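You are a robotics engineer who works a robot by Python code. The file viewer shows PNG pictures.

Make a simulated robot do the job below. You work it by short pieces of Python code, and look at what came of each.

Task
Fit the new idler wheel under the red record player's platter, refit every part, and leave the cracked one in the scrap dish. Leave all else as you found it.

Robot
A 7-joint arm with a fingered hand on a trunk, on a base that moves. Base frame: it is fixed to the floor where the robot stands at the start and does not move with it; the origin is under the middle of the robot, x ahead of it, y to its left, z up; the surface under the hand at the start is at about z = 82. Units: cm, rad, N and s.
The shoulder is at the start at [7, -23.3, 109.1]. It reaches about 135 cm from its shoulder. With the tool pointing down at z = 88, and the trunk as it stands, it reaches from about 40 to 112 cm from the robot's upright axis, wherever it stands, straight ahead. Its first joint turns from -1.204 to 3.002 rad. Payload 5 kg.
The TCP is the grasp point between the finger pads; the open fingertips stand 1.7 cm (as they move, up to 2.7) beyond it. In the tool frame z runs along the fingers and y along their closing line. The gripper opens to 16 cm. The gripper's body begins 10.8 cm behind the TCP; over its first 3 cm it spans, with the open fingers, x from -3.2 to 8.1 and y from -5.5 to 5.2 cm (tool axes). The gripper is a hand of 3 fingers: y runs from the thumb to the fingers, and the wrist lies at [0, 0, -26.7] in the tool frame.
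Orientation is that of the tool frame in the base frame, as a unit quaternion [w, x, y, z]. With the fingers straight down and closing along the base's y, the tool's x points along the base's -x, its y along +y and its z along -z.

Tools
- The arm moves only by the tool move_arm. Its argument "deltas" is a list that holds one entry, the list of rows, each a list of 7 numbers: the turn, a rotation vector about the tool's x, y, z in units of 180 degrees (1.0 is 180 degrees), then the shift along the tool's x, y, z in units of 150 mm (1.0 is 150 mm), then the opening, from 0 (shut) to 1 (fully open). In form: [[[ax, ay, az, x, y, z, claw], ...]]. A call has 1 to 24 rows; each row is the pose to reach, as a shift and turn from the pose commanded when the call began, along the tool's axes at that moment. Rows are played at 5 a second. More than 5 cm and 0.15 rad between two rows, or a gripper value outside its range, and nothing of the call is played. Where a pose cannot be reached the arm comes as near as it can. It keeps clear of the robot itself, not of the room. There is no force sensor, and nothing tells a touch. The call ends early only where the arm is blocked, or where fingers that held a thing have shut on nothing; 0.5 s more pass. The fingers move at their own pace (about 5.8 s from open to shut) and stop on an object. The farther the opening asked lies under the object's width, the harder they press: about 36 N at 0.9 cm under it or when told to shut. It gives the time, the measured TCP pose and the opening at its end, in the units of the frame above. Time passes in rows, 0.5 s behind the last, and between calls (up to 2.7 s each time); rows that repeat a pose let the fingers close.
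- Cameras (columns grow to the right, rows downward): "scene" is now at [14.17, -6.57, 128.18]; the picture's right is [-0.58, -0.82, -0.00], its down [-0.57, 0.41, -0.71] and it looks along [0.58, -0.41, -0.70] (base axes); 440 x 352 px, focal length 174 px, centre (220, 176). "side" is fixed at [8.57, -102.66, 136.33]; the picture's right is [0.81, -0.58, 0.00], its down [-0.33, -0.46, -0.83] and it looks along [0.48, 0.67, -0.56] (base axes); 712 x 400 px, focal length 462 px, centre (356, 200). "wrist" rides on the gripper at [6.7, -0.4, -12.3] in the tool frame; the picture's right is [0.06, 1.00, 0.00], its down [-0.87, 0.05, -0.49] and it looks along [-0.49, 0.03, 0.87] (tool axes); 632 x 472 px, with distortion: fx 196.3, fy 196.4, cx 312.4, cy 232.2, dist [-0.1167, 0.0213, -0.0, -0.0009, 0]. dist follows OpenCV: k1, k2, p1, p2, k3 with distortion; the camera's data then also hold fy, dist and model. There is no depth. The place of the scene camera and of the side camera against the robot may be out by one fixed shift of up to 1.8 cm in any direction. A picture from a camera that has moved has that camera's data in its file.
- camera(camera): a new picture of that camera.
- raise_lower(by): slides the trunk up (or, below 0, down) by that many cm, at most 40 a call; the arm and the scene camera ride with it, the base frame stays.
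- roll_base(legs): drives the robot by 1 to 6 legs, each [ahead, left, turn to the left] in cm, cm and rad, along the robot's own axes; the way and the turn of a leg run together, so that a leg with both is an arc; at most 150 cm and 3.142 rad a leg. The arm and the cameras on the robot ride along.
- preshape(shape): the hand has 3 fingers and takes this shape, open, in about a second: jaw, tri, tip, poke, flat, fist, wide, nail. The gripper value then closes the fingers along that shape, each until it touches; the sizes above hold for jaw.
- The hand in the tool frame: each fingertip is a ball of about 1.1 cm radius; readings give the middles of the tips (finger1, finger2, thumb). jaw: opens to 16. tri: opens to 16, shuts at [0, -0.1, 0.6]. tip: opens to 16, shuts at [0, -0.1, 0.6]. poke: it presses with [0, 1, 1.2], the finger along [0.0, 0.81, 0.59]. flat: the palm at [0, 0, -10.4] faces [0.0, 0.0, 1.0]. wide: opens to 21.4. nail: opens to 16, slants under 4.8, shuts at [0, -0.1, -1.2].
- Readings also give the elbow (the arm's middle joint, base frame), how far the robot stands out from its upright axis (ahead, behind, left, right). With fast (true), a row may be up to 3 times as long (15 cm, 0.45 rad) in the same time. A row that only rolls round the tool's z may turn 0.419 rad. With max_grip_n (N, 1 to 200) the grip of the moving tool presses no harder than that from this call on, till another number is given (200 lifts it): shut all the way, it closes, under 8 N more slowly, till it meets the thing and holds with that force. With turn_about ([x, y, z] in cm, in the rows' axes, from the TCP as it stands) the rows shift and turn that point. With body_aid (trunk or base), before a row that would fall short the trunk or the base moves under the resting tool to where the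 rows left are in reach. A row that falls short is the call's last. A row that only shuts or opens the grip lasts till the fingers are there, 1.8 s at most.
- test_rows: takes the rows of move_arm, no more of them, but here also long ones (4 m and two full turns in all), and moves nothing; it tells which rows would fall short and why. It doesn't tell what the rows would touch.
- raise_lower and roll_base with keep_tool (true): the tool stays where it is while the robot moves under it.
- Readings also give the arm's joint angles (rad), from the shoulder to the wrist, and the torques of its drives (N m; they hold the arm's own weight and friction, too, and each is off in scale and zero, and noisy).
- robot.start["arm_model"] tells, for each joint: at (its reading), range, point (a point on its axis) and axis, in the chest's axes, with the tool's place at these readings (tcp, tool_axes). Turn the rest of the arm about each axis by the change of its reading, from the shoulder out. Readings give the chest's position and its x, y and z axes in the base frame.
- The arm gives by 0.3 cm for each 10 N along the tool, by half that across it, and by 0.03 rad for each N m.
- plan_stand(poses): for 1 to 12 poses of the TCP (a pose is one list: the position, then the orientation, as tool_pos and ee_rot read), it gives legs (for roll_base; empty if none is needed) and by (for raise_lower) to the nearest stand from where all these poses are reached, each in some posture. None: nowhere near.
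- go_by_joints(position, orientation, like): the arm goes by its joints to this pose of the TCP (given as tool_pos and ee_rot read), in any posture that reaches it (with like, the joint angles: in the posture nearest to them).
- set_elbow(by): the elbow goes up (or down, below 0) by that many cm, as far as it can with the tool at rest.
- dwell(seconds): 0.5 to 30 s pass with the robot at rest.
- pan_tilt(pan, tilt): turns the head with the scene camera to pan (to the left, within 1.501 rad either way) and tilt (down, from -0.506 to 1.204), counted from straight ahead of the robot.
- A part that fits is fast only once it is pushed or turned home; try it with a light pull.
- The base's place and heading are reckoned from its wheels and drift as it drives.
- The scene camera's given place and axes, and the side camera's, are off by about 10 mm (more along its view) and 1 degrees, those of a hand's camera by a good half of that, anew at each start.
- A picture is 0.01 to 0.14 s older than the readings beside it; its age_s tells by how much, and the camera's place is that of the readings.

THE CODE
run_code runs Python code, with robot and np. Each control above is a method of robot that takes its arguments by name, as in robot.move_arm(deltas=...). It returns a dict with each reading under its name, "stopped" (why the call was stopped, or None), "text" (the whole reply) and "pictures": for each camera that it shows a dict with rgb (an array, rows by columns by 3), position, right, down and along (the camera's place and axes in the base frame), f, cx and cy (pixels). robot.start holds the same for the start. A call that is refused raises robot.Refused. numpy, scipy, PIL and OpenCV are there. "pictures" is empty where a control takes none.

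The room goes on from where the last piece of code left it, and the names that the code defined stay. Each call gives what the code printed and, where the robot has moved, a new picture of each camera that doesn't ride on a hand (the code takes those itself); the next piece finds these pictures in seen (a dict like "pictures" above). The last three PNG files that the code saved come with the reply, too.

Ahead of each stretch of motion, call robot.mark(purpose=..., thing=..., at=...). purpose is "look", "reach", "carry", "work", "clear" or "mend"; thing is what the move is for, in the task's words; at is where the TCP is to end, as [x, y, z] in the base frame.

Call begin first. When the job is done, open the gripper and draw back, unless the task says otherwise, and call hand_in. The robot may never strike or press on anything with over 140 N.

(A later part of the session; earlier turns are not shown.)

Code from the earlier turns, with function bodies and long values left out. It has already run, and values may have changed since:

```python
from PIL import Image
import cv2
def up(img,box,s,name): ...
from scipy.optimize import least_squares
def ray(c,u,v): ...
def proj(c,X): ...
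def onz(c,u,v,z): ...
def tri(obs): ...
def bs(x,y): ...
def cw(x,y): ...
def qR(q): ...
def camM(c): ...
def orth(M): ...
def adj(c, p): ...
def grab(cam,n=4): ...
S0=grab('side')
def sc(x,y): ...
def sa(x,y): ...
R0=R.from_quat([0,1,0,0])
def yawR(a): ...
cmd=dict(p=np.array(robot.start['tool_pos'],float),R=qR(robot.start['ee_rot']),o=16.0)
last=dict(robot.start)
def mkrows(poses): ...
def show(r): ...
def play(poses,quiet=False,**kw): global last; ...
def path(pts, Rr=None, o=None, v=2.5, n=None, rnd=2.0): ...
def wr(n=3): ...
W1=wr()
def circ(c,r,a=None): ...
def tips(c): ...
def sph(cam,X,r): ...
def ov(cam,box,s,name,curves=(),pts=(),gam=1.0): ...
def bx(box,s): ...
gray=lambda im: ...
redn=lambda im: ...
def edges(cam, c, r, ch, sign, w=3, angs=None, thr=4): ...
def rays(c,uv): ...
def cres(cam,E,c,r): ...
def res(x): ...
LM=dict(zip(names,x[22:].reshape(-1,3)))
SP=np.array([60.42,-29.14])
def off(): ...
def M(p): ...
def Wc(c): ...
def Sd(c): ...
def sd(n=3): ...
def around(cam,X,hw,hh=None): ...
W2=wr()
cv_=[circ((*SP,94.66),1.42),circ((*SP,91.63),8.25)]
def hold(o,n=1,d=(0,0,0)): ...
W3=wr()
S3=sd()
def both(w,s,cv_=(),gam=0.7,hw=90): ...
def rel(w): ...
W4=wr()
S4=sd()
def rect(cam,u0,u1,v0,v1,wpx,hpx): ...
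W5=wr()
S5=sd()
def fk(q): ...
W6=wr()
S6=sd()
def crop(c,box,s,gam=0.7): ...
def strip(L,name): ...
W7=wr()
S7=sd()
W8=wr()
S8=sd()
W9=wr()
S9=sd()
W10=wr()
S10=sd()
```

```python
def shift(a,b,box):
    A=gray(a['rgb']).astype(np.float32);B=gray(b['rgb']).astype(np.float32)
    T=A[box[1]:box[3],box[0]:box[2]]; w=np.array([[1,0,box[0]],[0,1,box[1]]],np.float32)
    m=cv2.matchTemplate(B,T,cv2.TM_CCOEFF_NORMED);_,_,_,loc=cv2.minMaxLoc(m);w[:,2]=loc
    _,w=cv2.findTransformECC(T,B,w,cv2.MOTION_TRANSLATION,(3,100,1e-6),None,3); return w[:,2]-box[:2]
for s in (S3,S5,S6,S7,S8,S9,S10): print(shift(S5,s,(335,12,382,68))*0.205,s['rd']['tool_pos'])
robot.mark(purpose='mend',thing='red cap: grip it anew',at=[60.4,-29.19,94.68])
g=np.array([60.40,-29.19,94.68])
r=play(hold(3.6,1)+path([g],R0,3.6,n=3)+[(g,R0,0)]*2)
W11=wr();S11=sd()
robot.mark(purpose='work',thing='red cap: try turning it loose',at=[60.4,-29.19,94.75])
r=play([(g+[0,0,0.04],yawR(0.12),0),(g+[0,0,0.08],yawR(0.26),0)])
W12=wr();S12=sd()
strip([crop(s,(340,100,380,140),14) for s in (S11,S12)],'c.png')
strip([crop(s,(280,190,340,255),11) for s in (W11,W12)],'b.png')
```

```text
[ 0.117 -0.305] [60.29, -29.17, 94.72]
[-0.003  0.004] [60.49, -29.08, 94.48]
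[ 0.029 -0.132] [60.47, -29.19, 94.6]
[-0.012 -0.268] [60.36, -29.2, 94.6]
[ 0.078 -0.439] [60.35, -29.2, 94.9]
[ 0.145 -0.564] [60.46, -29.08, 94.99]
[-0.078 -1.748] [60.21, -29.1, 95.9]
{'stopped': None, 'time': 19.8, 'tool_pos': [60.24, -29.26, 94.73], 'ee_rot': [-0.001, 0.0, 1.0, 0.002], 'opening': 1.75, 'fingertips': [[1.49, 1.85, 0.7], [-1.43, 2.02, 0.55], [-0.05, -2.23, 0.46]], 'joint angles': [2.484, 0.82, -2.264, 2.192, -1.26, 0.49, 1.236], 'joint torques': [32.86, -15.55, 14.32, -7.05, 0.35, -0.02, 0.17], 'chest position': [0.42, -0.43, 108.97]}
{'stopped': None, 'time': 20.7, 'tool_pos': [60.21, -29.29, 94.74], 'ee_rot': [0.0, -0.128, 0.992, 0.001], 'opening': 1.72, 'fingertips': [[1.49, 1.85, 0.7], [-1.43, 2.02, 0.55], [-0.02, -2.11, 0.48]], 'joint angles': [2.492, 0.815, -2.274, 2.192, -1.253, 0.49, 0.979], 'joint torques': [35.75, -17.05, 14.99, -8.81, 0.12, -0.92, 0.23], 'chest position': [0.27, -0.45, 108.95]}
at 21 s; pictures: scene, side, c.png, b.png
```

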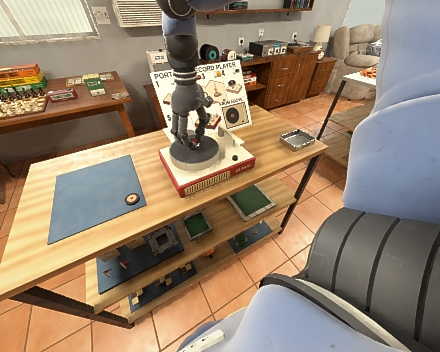

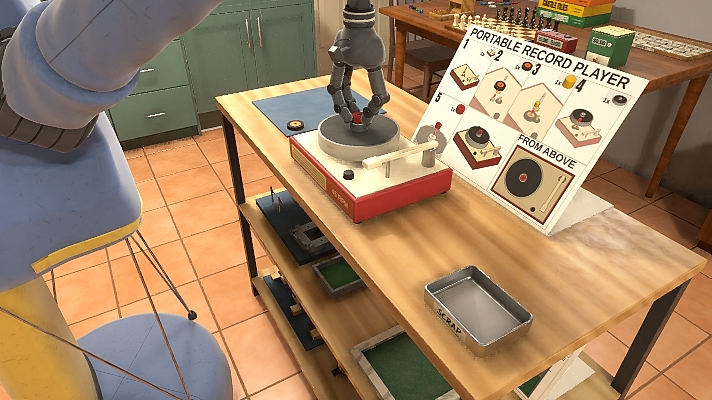

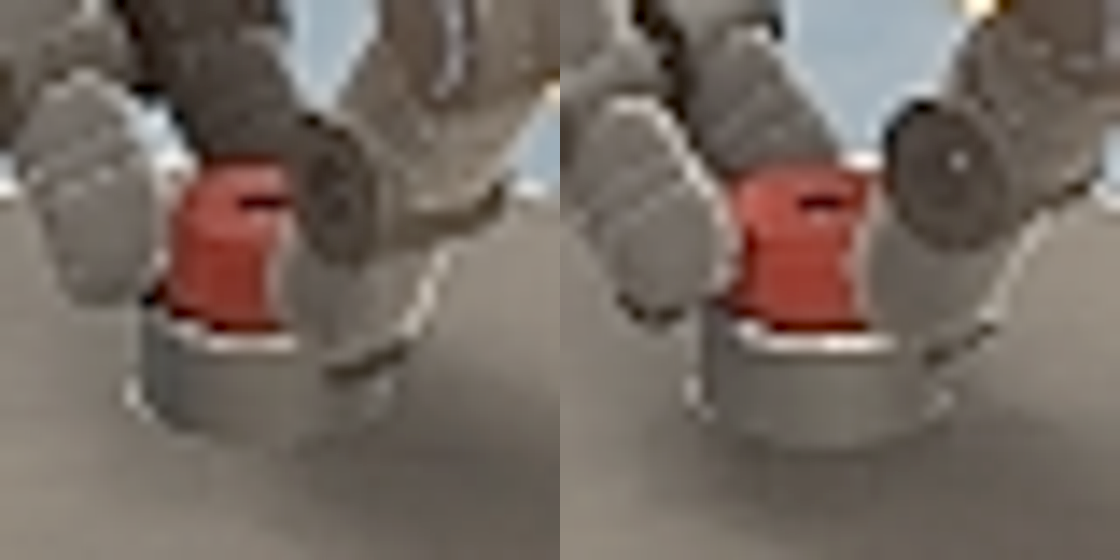

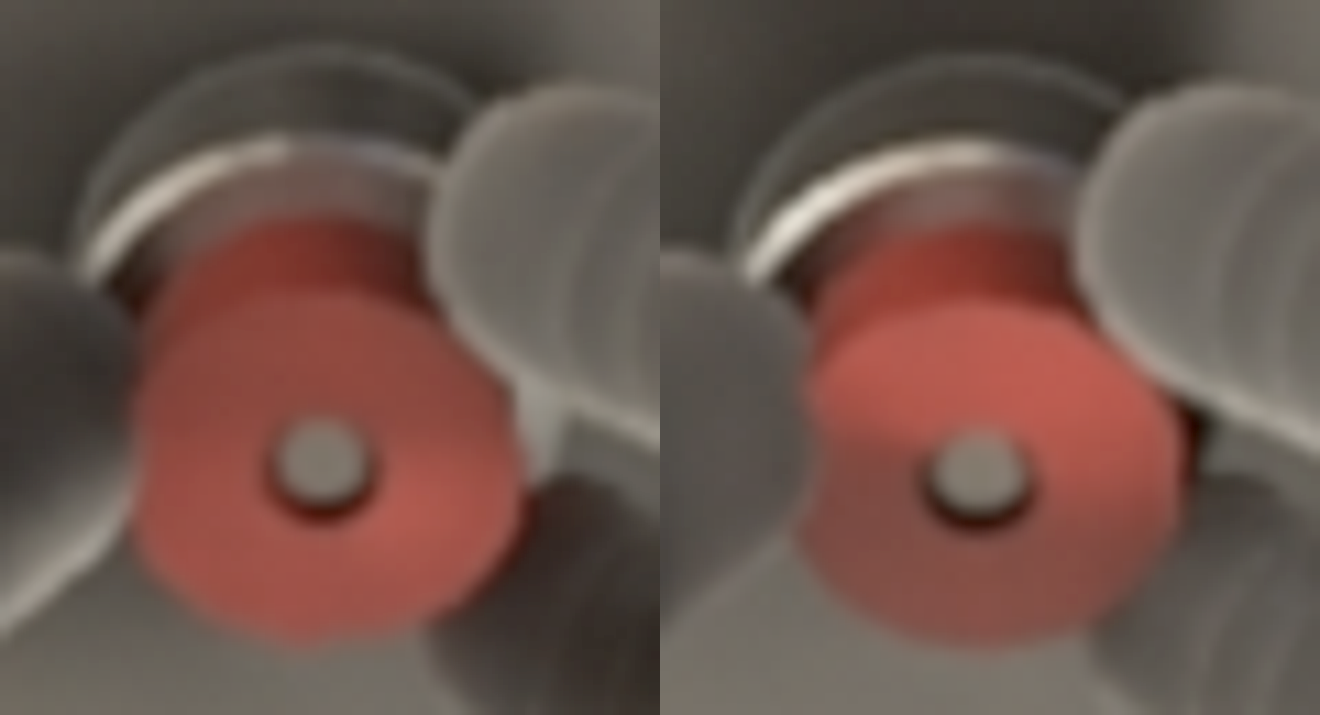

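```python
def top(cam,c,h,n=440,gam=0.7):
    # view from above: up = +x, left = +y
    U,V=np.meshgrid(np.linspace(h,-h,n),np.linspace(h,-h,n))
    X=np.stack([c[0]+V,c[1]+U,0*U+c[2]],-1)
    m=proj(cam,X.reshape(-1,3)).reshape(n,n,2).astype(np.float32)
    return (255*(cv2.remap(cam['rgb'],m[...,0],m[...,1],cv2.INTER_CUBIC)/255.)**gam).astype(np.uint8)
W12b=wr(8);S12b=sd(8)
L=[top(Wc(w),(*SP,94.66),2.0) for w in (W2,W5,W6,W9,W11,W12b)]
Image.fromarray(np.vstack([np.hstack(L[:3]),np.hstack(L[3:])])).save('a.png')
def enh(s):
    I=s['rgb'][108:130,348:370,0].astype(float); I=np.clip((I-60)/160,0,1)*255
    return cv2.resize(I.astype(np.uint8),None,fx=15,fy=15,interpolation=cv2.INTER_NEAREST)
strip([enh(s) for s in (S4,S10,S11,S12b)],'b.png')
```

```text
at 21 s; pictures: a.png, b.png
```

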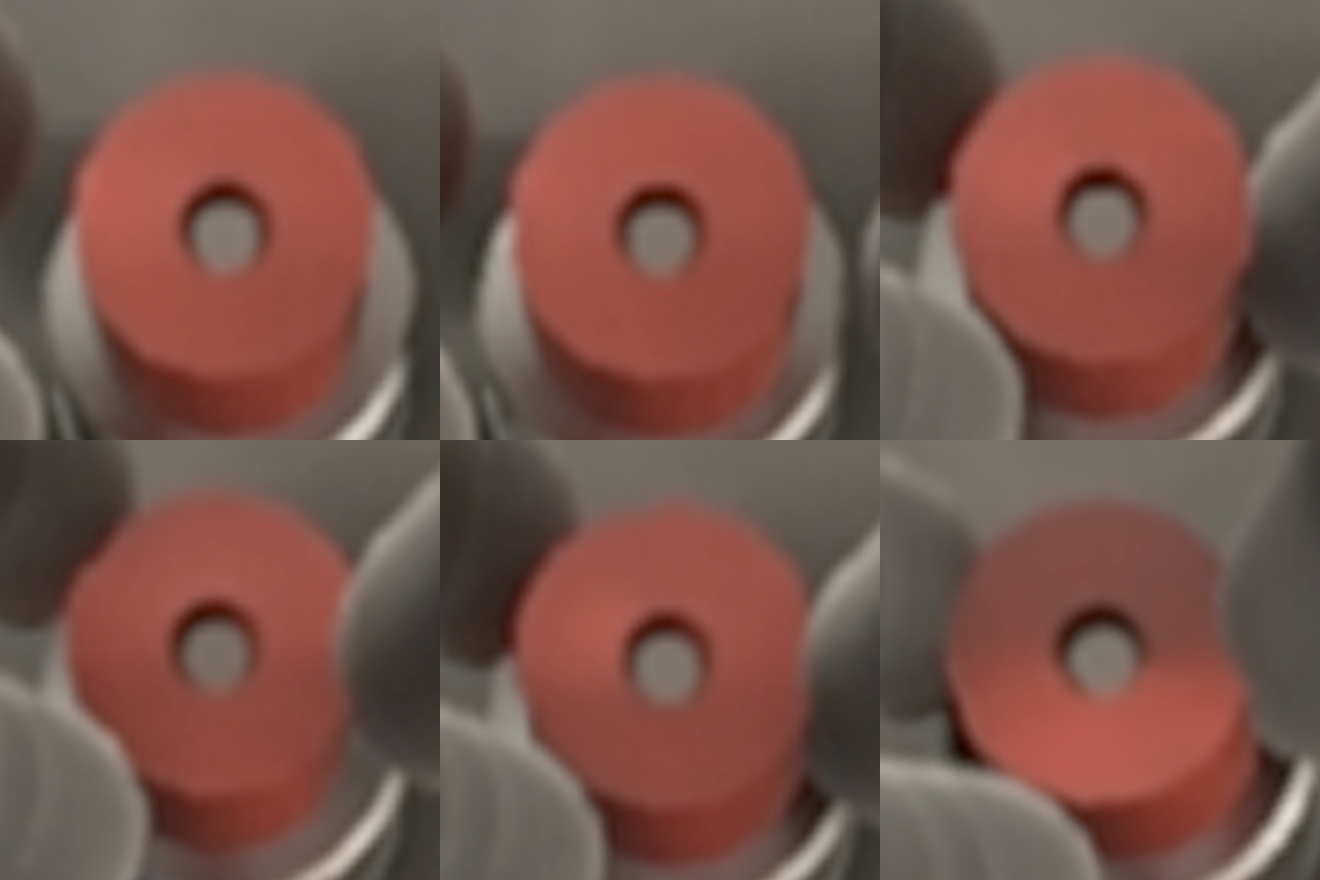

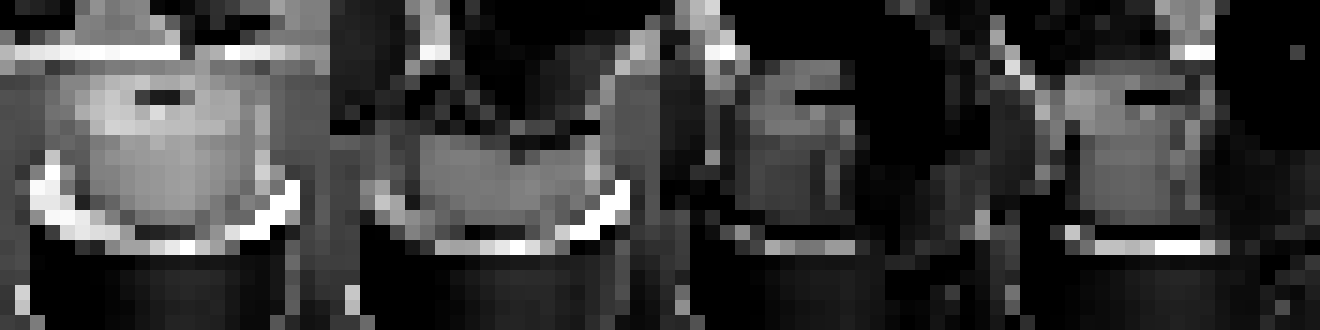

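```python
from scipy.ndimage import gaussian_filter
def tex(w):
    I=gray(top(Wc(w),(*SP,91.63),8.5,n=660,gam=1.0)); a=gaussian_filter(I,4);b=gaussian_filter(np.clip(I,50,95),22)
    return np.clip(128+(a-b)*45,0,255).astype(np.uint8)
strip([tex(W11),tex(W12b)],'a.png')
print(last['text'])
```

```text
time: 20.7
tool_pos: [60.21, -29.29, 94.74]
ee_rot: [0.0, -0.128, 0.992, 0.001]
opening: 1.72
shape: jaw
fingertips: [[1.49, 1.85, 0.7], [-1.43, 2.02, 0.55], [-0.02, -2.11, 0.48]]
joint angles: [2.492, 0.815, -2.274, 2.192, -1.253, 0.49, 0.979]
joint torques: [35.75, -17.05, 14.99, -8.81, 0.12, -0.92, 0.23]
elbow: [33.42, -61.99, 139.92]
joints allow a turn about the tool's z of: [1.92, -4.014]
trunk travel left (down, up): [-48.1, 45.9]
robot x, y, heading: [-0.19, 0.31, 0.005]
stands out: [66.4, 28.0, 28.0, 72.5]
chest position: [0.27, -0.45, 108.95]
chest axes: [[1.0, -0.0001, -0.0031], [0.0001, 1.0, 0.0043], [0.0031, -0.0043, 1.0]]
head pan, tilt: [-0.616, 0.771]
at 21 s; pictures: a.png
```

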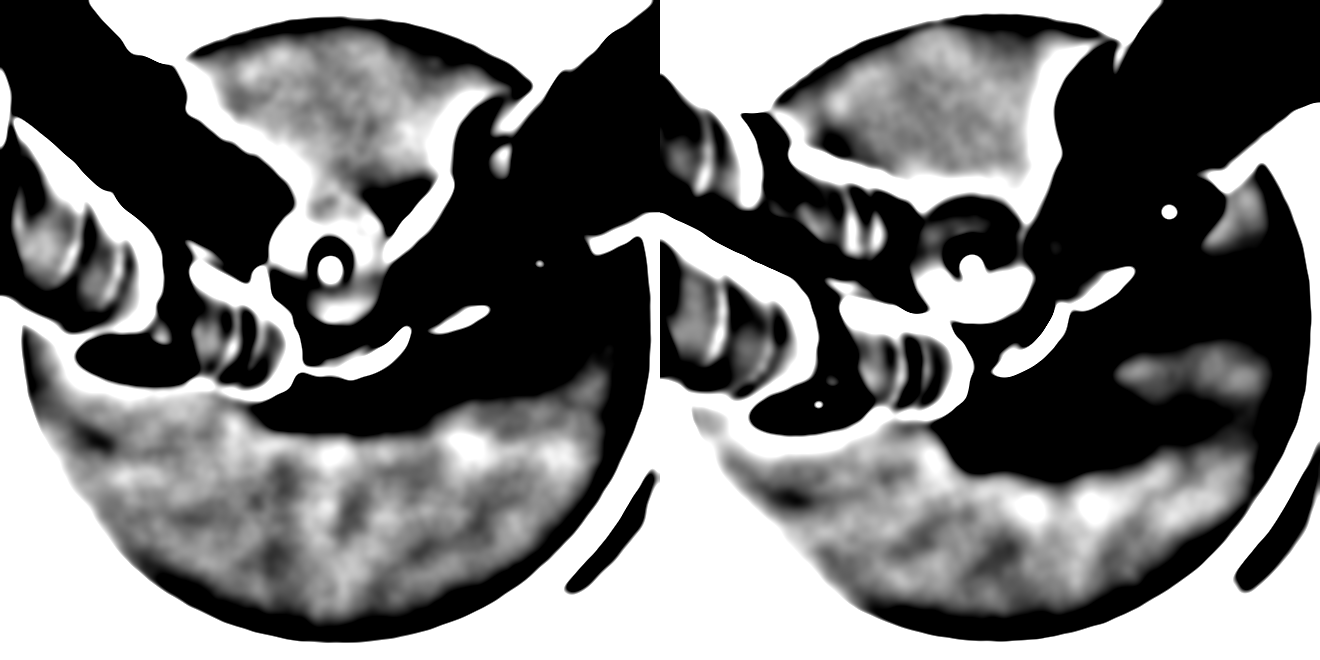

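```python
robot.mark(purpose='work',thing='red cap: pull it off the spindle',at=[60.3,-29.2,96.2])
p=cmd['p']+[-0.1,-0.02,0]
r=play([(p+[0,0,dz],cmd['R'],0) for dz in (0.45,0.95,1.45)])
W13=wr();S13=sd(); print(off())
strip([crop(s,(340,95,380,140),14) for s in (S12,S13)],'c.png')
strip([crop(s,(280,190,340,255),11) for s in (W12,W13)],'b.png')
```

```text
{'stopped': None, 'time': 21.8, 'tool_pos': [60.28, -29.09, 95.97], 'ee_rot': [-0.002, -0.131, 0.991, -0.001], 'opening': 1.21, 'fingertips': [[1.52, 1.11, 0.42], [-1.46, 1.45, 0.51], [-0.01, -1.07, 0.2]], 'joint angles': [2.508, 0.81, -2.264, 2.187, -1.271, 0.513, 0.972], 'joint torques': [37.92, -17.19, 17.2, -10.22, -0.16, -0.51, 0.24], 'chest position': [0.31, -0.55, 109.13]}
[-0.02  0.12 -0.24]
at 22 s; pictures: scene, side, c.png, b.png
```

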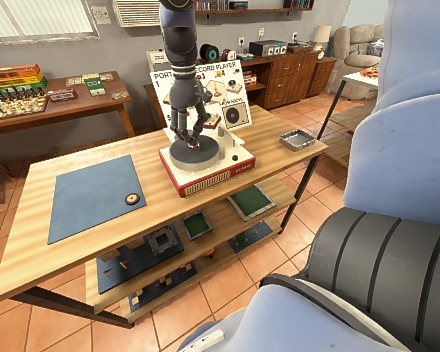

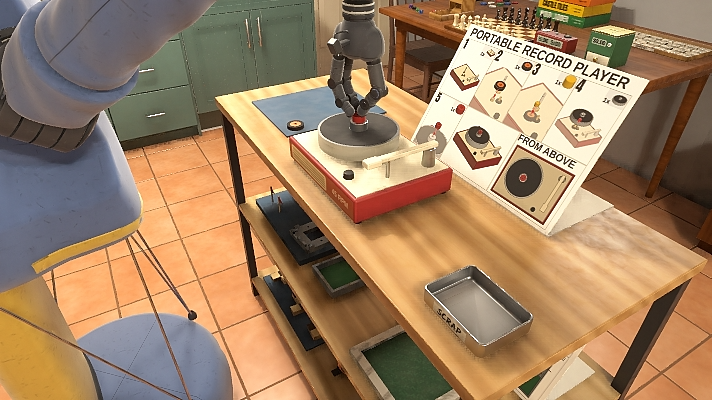

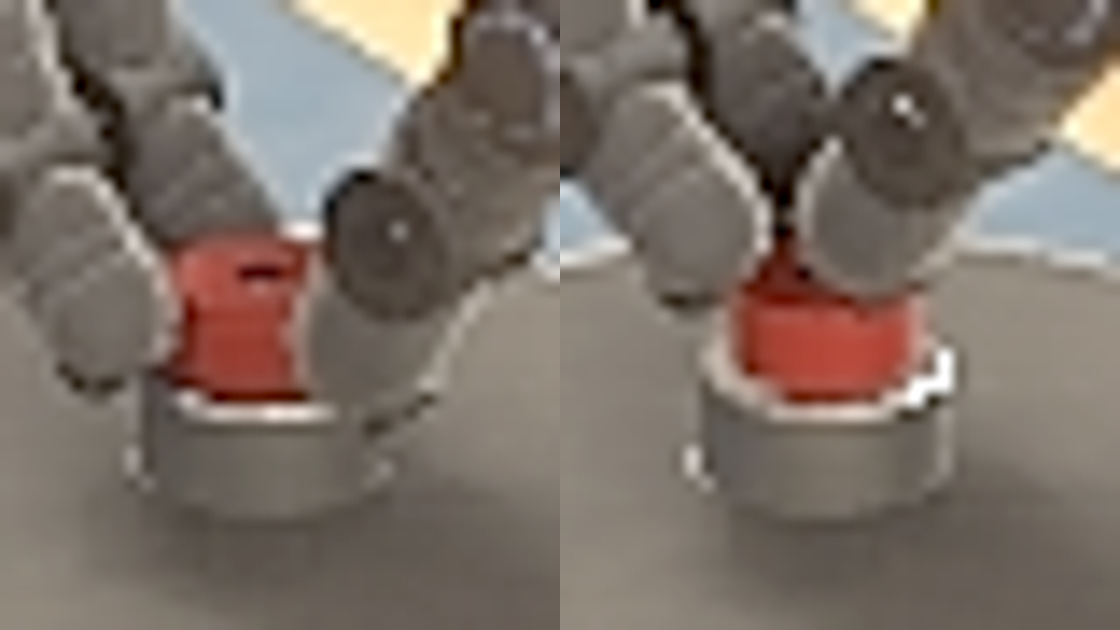

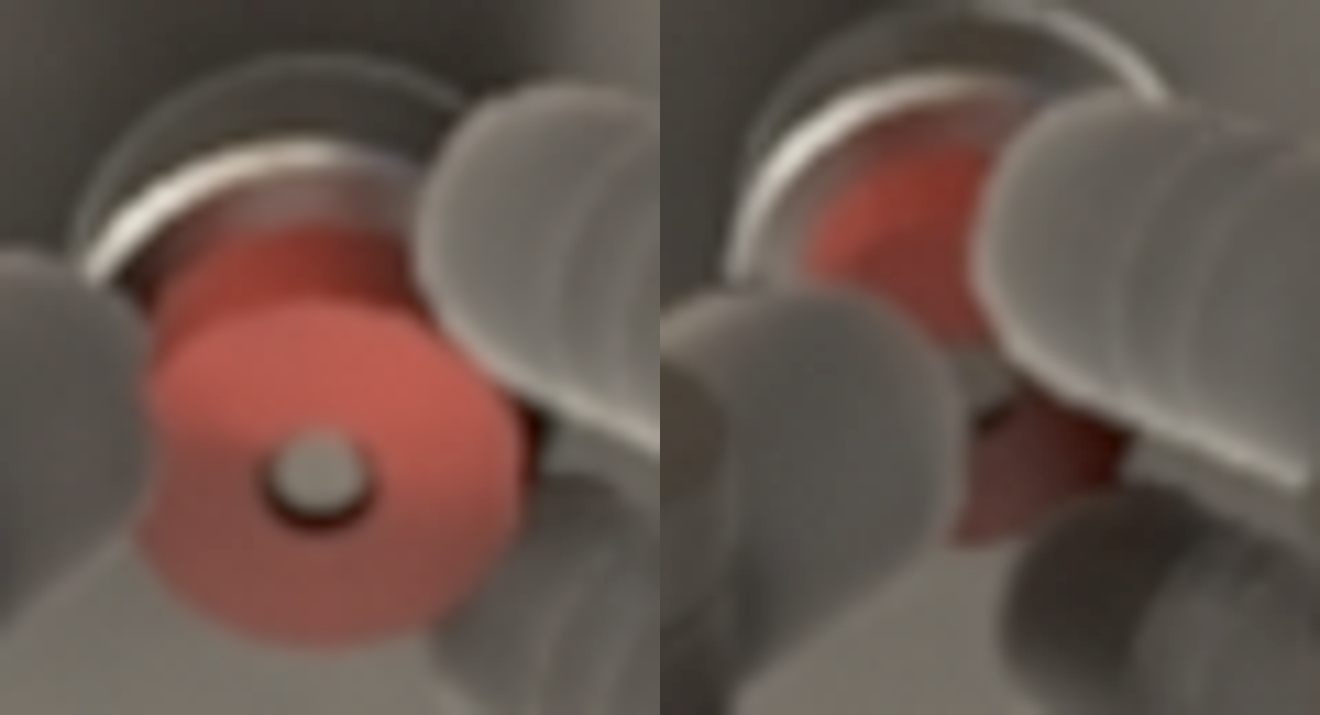

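```python
robot.mark(purpose='mend',thing='red cap: grip it anew',at=[60.35,-29.2,94.72])
AX=np.array([60.32,-29.12,0])
def onax(yaw,z,e=0.1): return AX+[0,0,z]-yawR(yaw).apply([0,e,0])
g=onax(0.26,94.72)
r=play(hold(3.6,1)+path([g],yawR(0.26),3.6,n=3)+[(g,yawR(0.26),0)]*2)
W14=wr();S14=sd()
robot.mark(purpose='work',thing='red cap: turn it under a light pull',at=list(onax(2.0,95.0)))
r=play([(onax(y,z),yawR(y),0) for y,z in zip(np.linspace(0.26,2.0,14)[1:],np.minimum(95.08,np.linspace(94.72,95.3,14)[1:]))])
W15=wr();S15=sd(); print(off())
strip([crop(s,(340,95,380,140),14) for s in (S14,S15)],'c.png')
strip([crop(s,(280,190,340,255),11) for s in (W14,W15)],'b.png')
strip([tex(W14),tex(W15)],'a.png')
```

```text
{'stopped': None, 'time': 25.5, 'tool_pos': [60.43, -29.24, 94.64], 'ee_rot': [-0.001, -0.13, 0.992, 0.003], 'opening': 1.7, 'fingertips': [[1.56, 1.97, 0.58], [-1.53, 1.96, 0.58], [-0.07, -1.9, 0.42]], 'joint angles': [2.496, 0.813, -2.278, 2.189, -1.25, 0.496, 0.976], 'joint torques': [34.68, -17.43, 16.2, -6.61, 0.77, 0.25, 0.21], 'chest position': [0.28, -0.59, 109.1]}
{'stopped': None, 'time': 28.5, 'tool_pos': [60.66, -28.89, 94.82], 'ee_rot': [0.004, 0.841, -0.541, 0.001], 'opening': 1.49, 'fingertips': [[1.62, -0.43, -0.36], [-1.44, 2.3, 0.69], [-0.04, -1.65, 0.41]], 'joint angles': [2.503, 0.798, -2.286, 2.187, -1.244, 0.499, -0.756], 'joint torques': [36.31, -15.4, 15.46, -3.09, -1.44, 3.14, 0.0], 'chest position': [0.58, -0.48, 108.95]}
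[ 0.249  0.188 -0.26 ]
at 28 s; pictures: scene, side, c.png, b.png, a.png
```

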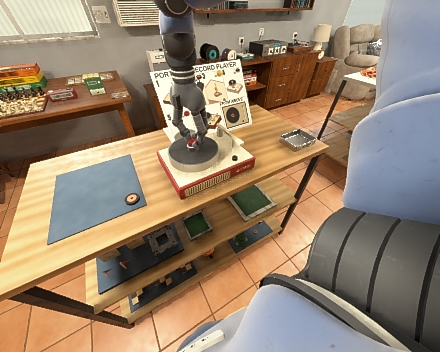

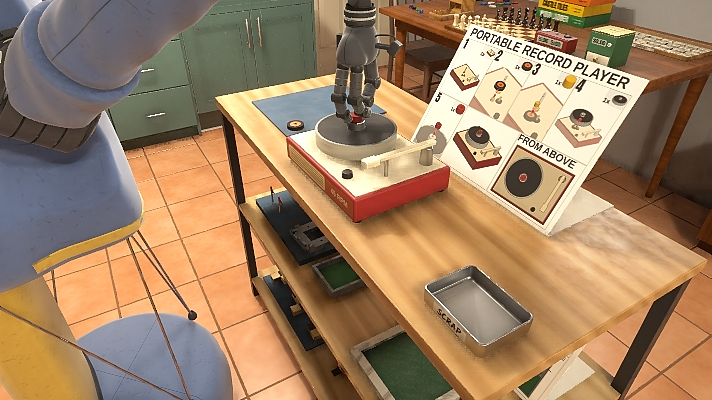

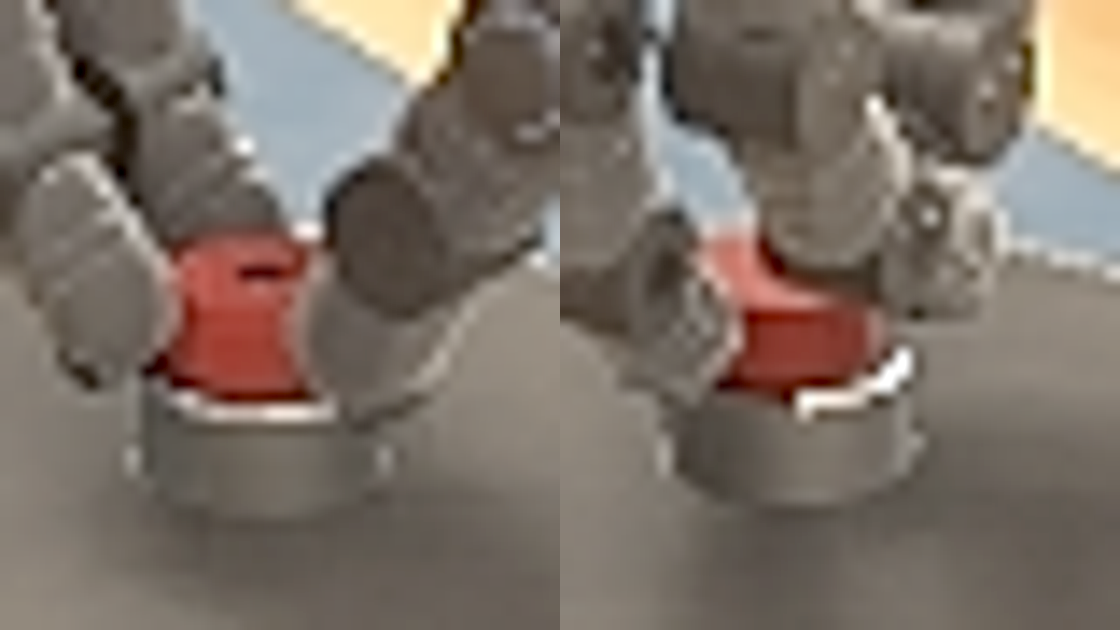

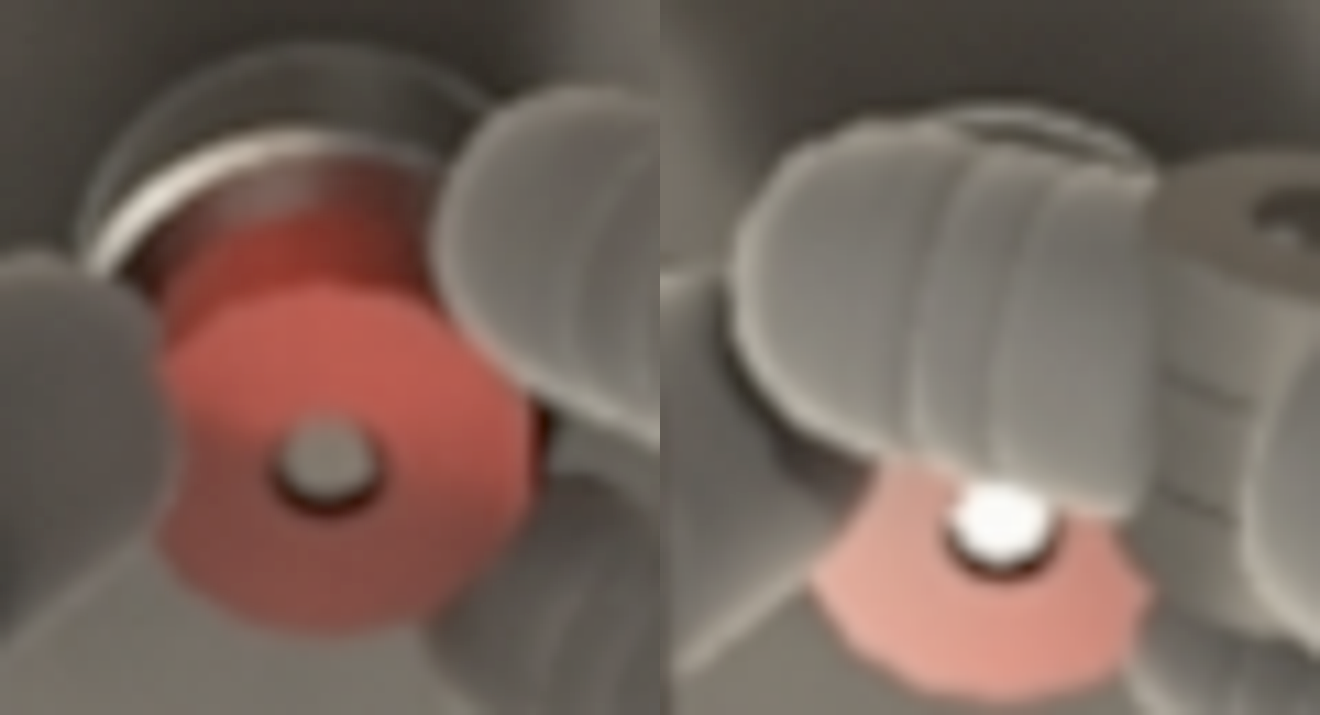

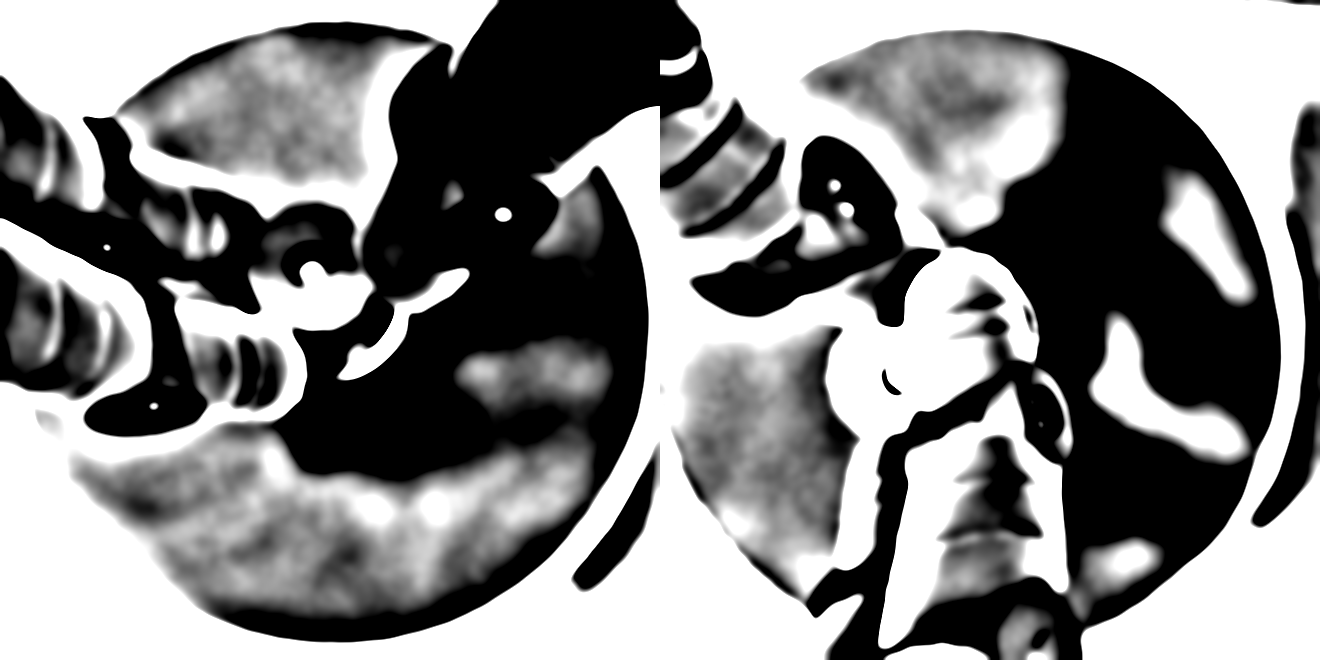

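```python
robot.mark(purpose='mend',thing='red cap: let go after the slip',at=[60.6,-28.6,97.5])
r=play(hold(5.0,1)+path([cmd['p']+[0.1,0.1,1.5],(60.6,-28.6,97.5)],yawR(0.95),5.0,n=10,rnd=0.7))
W16=wr(6);S16=sd(6); print(off())
strip([crop(s,(340,95,380,140),14) for s in (S4,S16)],'c.png')
ov(Wc(W16),(0,0,632,472),2,'a.png',cv_,pts=[proj(Wc(W16),np.array(list(LM.values())))])
strip([crop(W16,(260,170,360,260),11)],'b.png')
print(shift(S0,S16,(330,170,460,230)),shift(S0,S16,(280,130,330,190)),shift(S4,S16,(349,111,369,119)),shift(S4,S16,(346,122,372,136)))
```

```text
{'stopped': None, 'time': 32.0, 'tool_pos': [60.58, -28.78, 97.53], 'ee_rot': [0.001, -0.458, 0.889, 0.0], 'opening': 5.06, 'fingertips': [[1.51, 3.49, 0.57], [-1.46, 3.69, 0.66], [0.01, -3.69, 0.46]], 'joint angles': [2.505, 0.806, -2.231, 2.171, -1.295, 0.531, 0.278], 'joint torques': [33.6, -16.98, 16.83, -9.35, 0.25, -0.09, 0.04], 'chest position': [0.3, -0.37, 109.12]}
[-0.02 -0.18  0.03]
[-1.618 -0.917] [-2.22  -0.451] [   2.903 -107.388] [-2.992 -0.443]
at 32 s; pictures: scene, side, c.png, a.png, b.png
```

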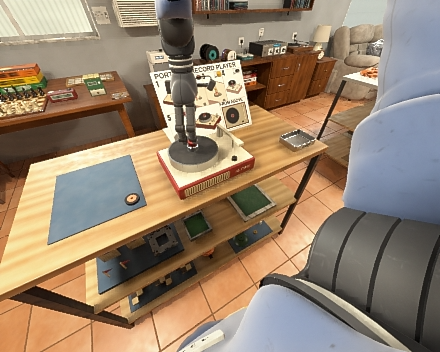

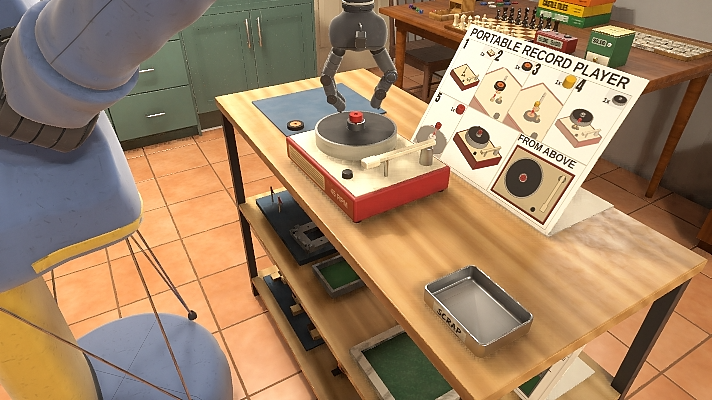

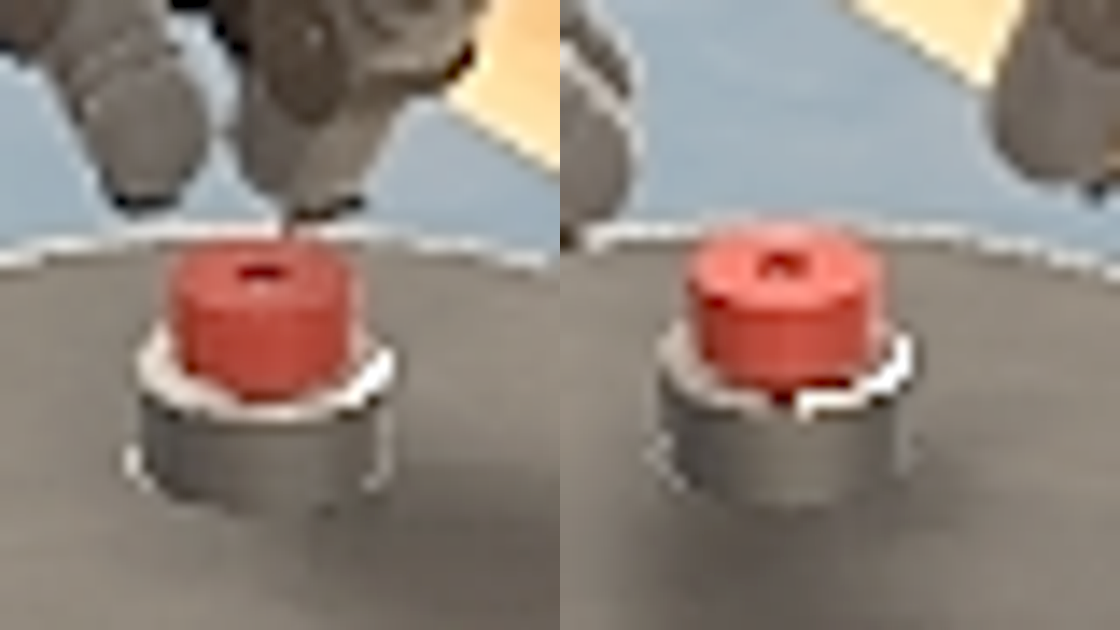

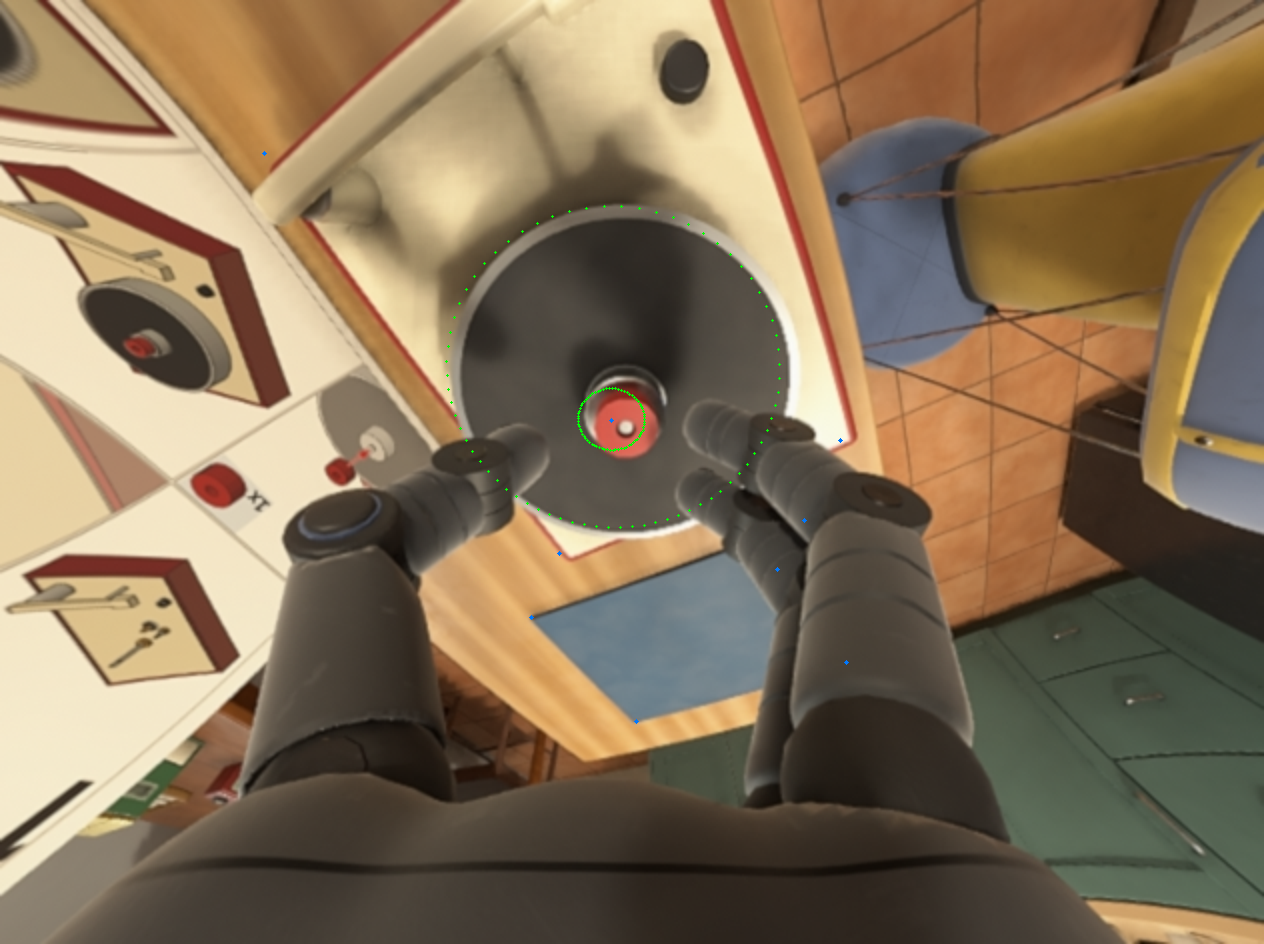

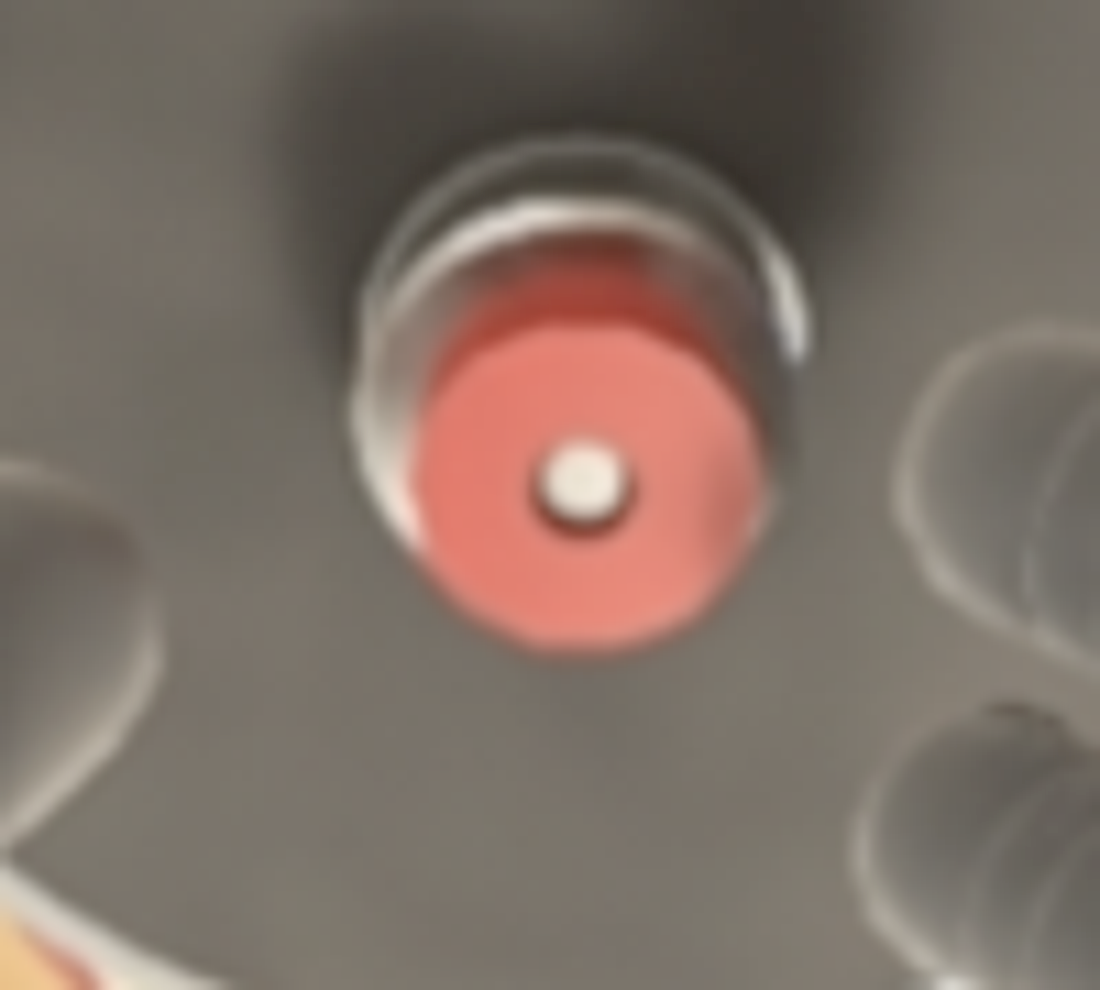

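```python
for s in (S6,S8,S9,S10,S12,S13,S14): print(shift(S0,s,(330,190,460,230)),shift(S0,s,(280,135,315,175)),shift(S0,s,(315,135,360,165)))
def fitc(cam,c,r,ch,sign,w=3,angs=None,free='xy',thr=6,it=2):
    c=np.array(c,float)
    for i in range(it):
        Ee=edges(cam,c,r,ch,sign,w=w if i==0 else 2,angs=angs,thr=thr)
        def un(x):
            cc=c.copy();rr=r;cc[:2]=x[:2]
            if free=='xyz': cc[2]=x[2]
            if free=='xyr': rr=x[2]
            return cc,rr
        x0=list(c[:2])+([c[2]] if free=='xyz' else [r] if free=='xyr' else [])
        s=least_squares(lambda x:cres(cam,Ee,*un(x)),x0,loss='cauchy',f_scale=0.3); c,r=un(s.x)
    return c,r,len(Ee),float(np.median(np.abs(s.fun)))
X=onz(Wc(W16),*bx((260,170),11)(582,486),94.66);print(X)
print(fitc(Wc(W16),X,1.38,redn,-1,angs=np.arange(-60,170,6),free='xyr'))
print(fitc(Wc(W16),(X[0],X[1],91.63),8.253,gray,1,free='xyz'))
print(fitc(Sd(S16),(X[0],X[1],91.63),8.253,gray,1),fitc(Sd(S0),(*SP,91.63),8.253,gray,1))
rel(W16)
for w in (W1,W2,W3,W4,W5,W6,W7,W8,W9,W10,W11,W12,W13,W14):
    c=fitc(Wc(w),(*SP,91.63),8.253,gray,1,free='xyz')[0]
    tp=w['position']-qR(w['rd']['ee_rot']).apply([6.73,-0.38,-12.26])-(c-[*SP,91.63])
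    print(c,tp,w['rd']['tool_pos'],w['cmd']['p'])
```

```text
[0.088 0.156] [0.128 0.197] [-0.096 -0.135]
[0.062 0.163] [0.129 0.21 ] [0.043 0.046]
[0.066 0.166] [0.132 0.206] [0.085 0.111]
[0.069 0.166] [0.134 0.194] [-0.14  -0.163]
[0.078 0.153] [0.137 0.206] [0.22 0.1 ]
[0.07 0.15] [0.127 0.188] [0.056 0.044]
[0.084 0.174] [0.156 0.192] [0.274 0.146]
[ 60.096 -28.51   94.66 ]
(array([ 60.115, -28.448,  94.66 ]), np.float64(1.3783091031116872), 39, 0.07871113686276632)
(array([ 60.146, -28.457,  91.584]), 8.253, 47, 0.08433925909006866)
(array([ 60.107, -28.593,  91.63 ]), 8.253, 59, 0.17781627289909935) (array([ 60.427, -29.137,  91.63 ]), 8.253, 59, 0.10359166249483652)
[  6.552  -0.178 -12.202] [ 0.063  0.998  0.    -0.869  0.055 -0.491 -0.49   0.031  0.871]
[ 60.439 -29.143  91.621] [ 60.686 -29.039 101.746] [60.68, -29.02, 101.77] [ 60.9 -29.2 101.5]
[ 60.389 -29.199  91.61 ] [ 60.325 -29.283  94.598] [60.41, -29.46, 94.66] [ 60.64 -29.49  94.48]
[ 60.451 -29.006  91.456] [ 60.404 -29.109  94.798] [60.29, -29.17, 94.72] [ 60.64 -29.41  94.56]
[ 60.405 -29.018  91.614] [ 60.35  -29.093  97.664] [60.4, -29.11, 97.66] [ 60.56 -29.26  97.56]
[ 60.393 -29.142  91.582] [ 60.348 -29.109  94.423] [60.49, -29.08, 94.48] [ 60.4  -29.17  94.52]
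[ 60.524 -29.168  91.639] [ 60.382 -29.113  94.559] [60.47, -29.19, 94.6] [ 60.4  -29.17  94.52]
[ 60.381 -29.098  91.692] [ 60.324 -29.099  94.697] [60.36, -29.2, 94.6] [ 60.4  -29.17  94.82]
[ 60.378 -29.215  91.729] [ 60.367 -29.172  94.86 ] [60.35, -29.2, 94.9] [ 60.4  -29.17  95.12]
[ 60.601 -29.089  91.63 ] [ 60.39  -29.267  94.976] [60.46, -29.08, 94.99] [ 60.4  -29.17  95.47]
[ 60.347 -29.242  91.602] [ 60.318 -29.105  95.966] [60.21, -29.1, 95.9] [ 60.4  -29.17  95.92]
[ 60.449 -29.253  91.651] [ 60.316 -29.198  94.737] [60.24, -29.26, 94.73] [ 60.4  -29.19  94.68]
[ 60.479 -29.197  91.715] [ 60.251 -29.243  94.738] [60.21, -29.29, 94.74] [ 60.4  -29.19  94.76]
[ 60.417 -29.055  91.722] [ 60.248 -29.11   96.059] [60.28, -29.09, 95.97] [ 60.3  -29.21  96.21]
[ 60.434 -29.181  91.537] [ 60.367 -29.218  94.827] [60.43, -29.24, 94.64] [ 60.346 -29.217  94.72 ]
at 32 s; pictures: none, as the robot has not moved
```

```python
SP=np.array([60.1,-28.6]); AX=np.array([*SP,0])
robot.mark(purpose='mend',thing='red cap: grip it anew',at=list(onax(0.95,94.68)))
g=onax(0.95,94.68); Y=yawR(0.95)
r=play(path([g],Y,3.6,n=4))
W17=wr(6);S17=sd()
r=play(hold(0,2),max_grip_n=16)
W18=wr();S18=sd()
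robot.mark(purpose='work',thing='red cap: light pull',at=list(onax(0.95,95.1)))
r=play(hold(0,1,(0,0,0.2))+hold(0,1,(0,0,0.42)))
W19=wr();S19=sd(); print(off())
strip([crop(s,(334,98,378,138),11) for s in (S17,S18,S19)],'c.png')
strip([crop(s,(275,185,345,260),7) for s in (W17,W18,W19)],'b.png')
```

```text
{'stopped': None, 'time': 33.3, 'tool_pos': [60.24, -28.68, 94.7], 'ee_rot': [0.001, -0.46, 0.888, -0.001], 'opening': 3.54, 'fingertips': [[1.49, 2.73, 0.58], [-1.53, 2.59, 0.58], [-0.05, -2.78, 0.45]], 'joint angles': [2.468, 0.82, -2.232, 2.197, -1.278, 0.483, 0.295], 'joint torques': [35.72, -15.94, 15.61, -6.97, 0.44, 0.03, 0.22], 'chest position': [0.31, -0.37, 109.12]}
{'stopped': None, 'time': 34.8, 'tool_pos': [60.25, -28.69, 94.71], 'ee_rot': [0.0, -0.458, 0.889, 0.002], 'opening': 1.59, 'fingertips': [[1.51, 1.84, 0.61], [-1.6, 2.14, 0.74], [-0.01, -2.0, 0.43]], 'joint angles': [2.466, 0.822, -2.232, 2.196, -1.278, 0.489, 0.293], 'joint torques': [35.22, -15.31, 16.08, -6.59, 0.48, 0.01, -0.07], 'chest position': [0.31, -0.37, 109.12]}
{'stopped': None, 'time': 35.5, 'tool_pos': [60.27, -28.76, 94.9], 'ee_rot': [-0.001, -0.457, 0.889, 0.002], 'opening': 1.58, 'fingertips': [[1.51, 1.84, 0.61], [-1.52, 2.06, 0.7], [-0.01, -2.0, 0.43]], 'joint angles': [2.468, 0.82, -2.231, 2.196, -1.279, 0.49, 0.295], 'joint torques': [38.81, -17.73, 21.08, -8.36, 1.28, 0.08, 0.3], 'chest position': [0.42, -0.63, 108.99]}
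[ 0.089 -0.102 -0.2  ]
at 35 s; pictures: scene, side, c.png, b.png
```

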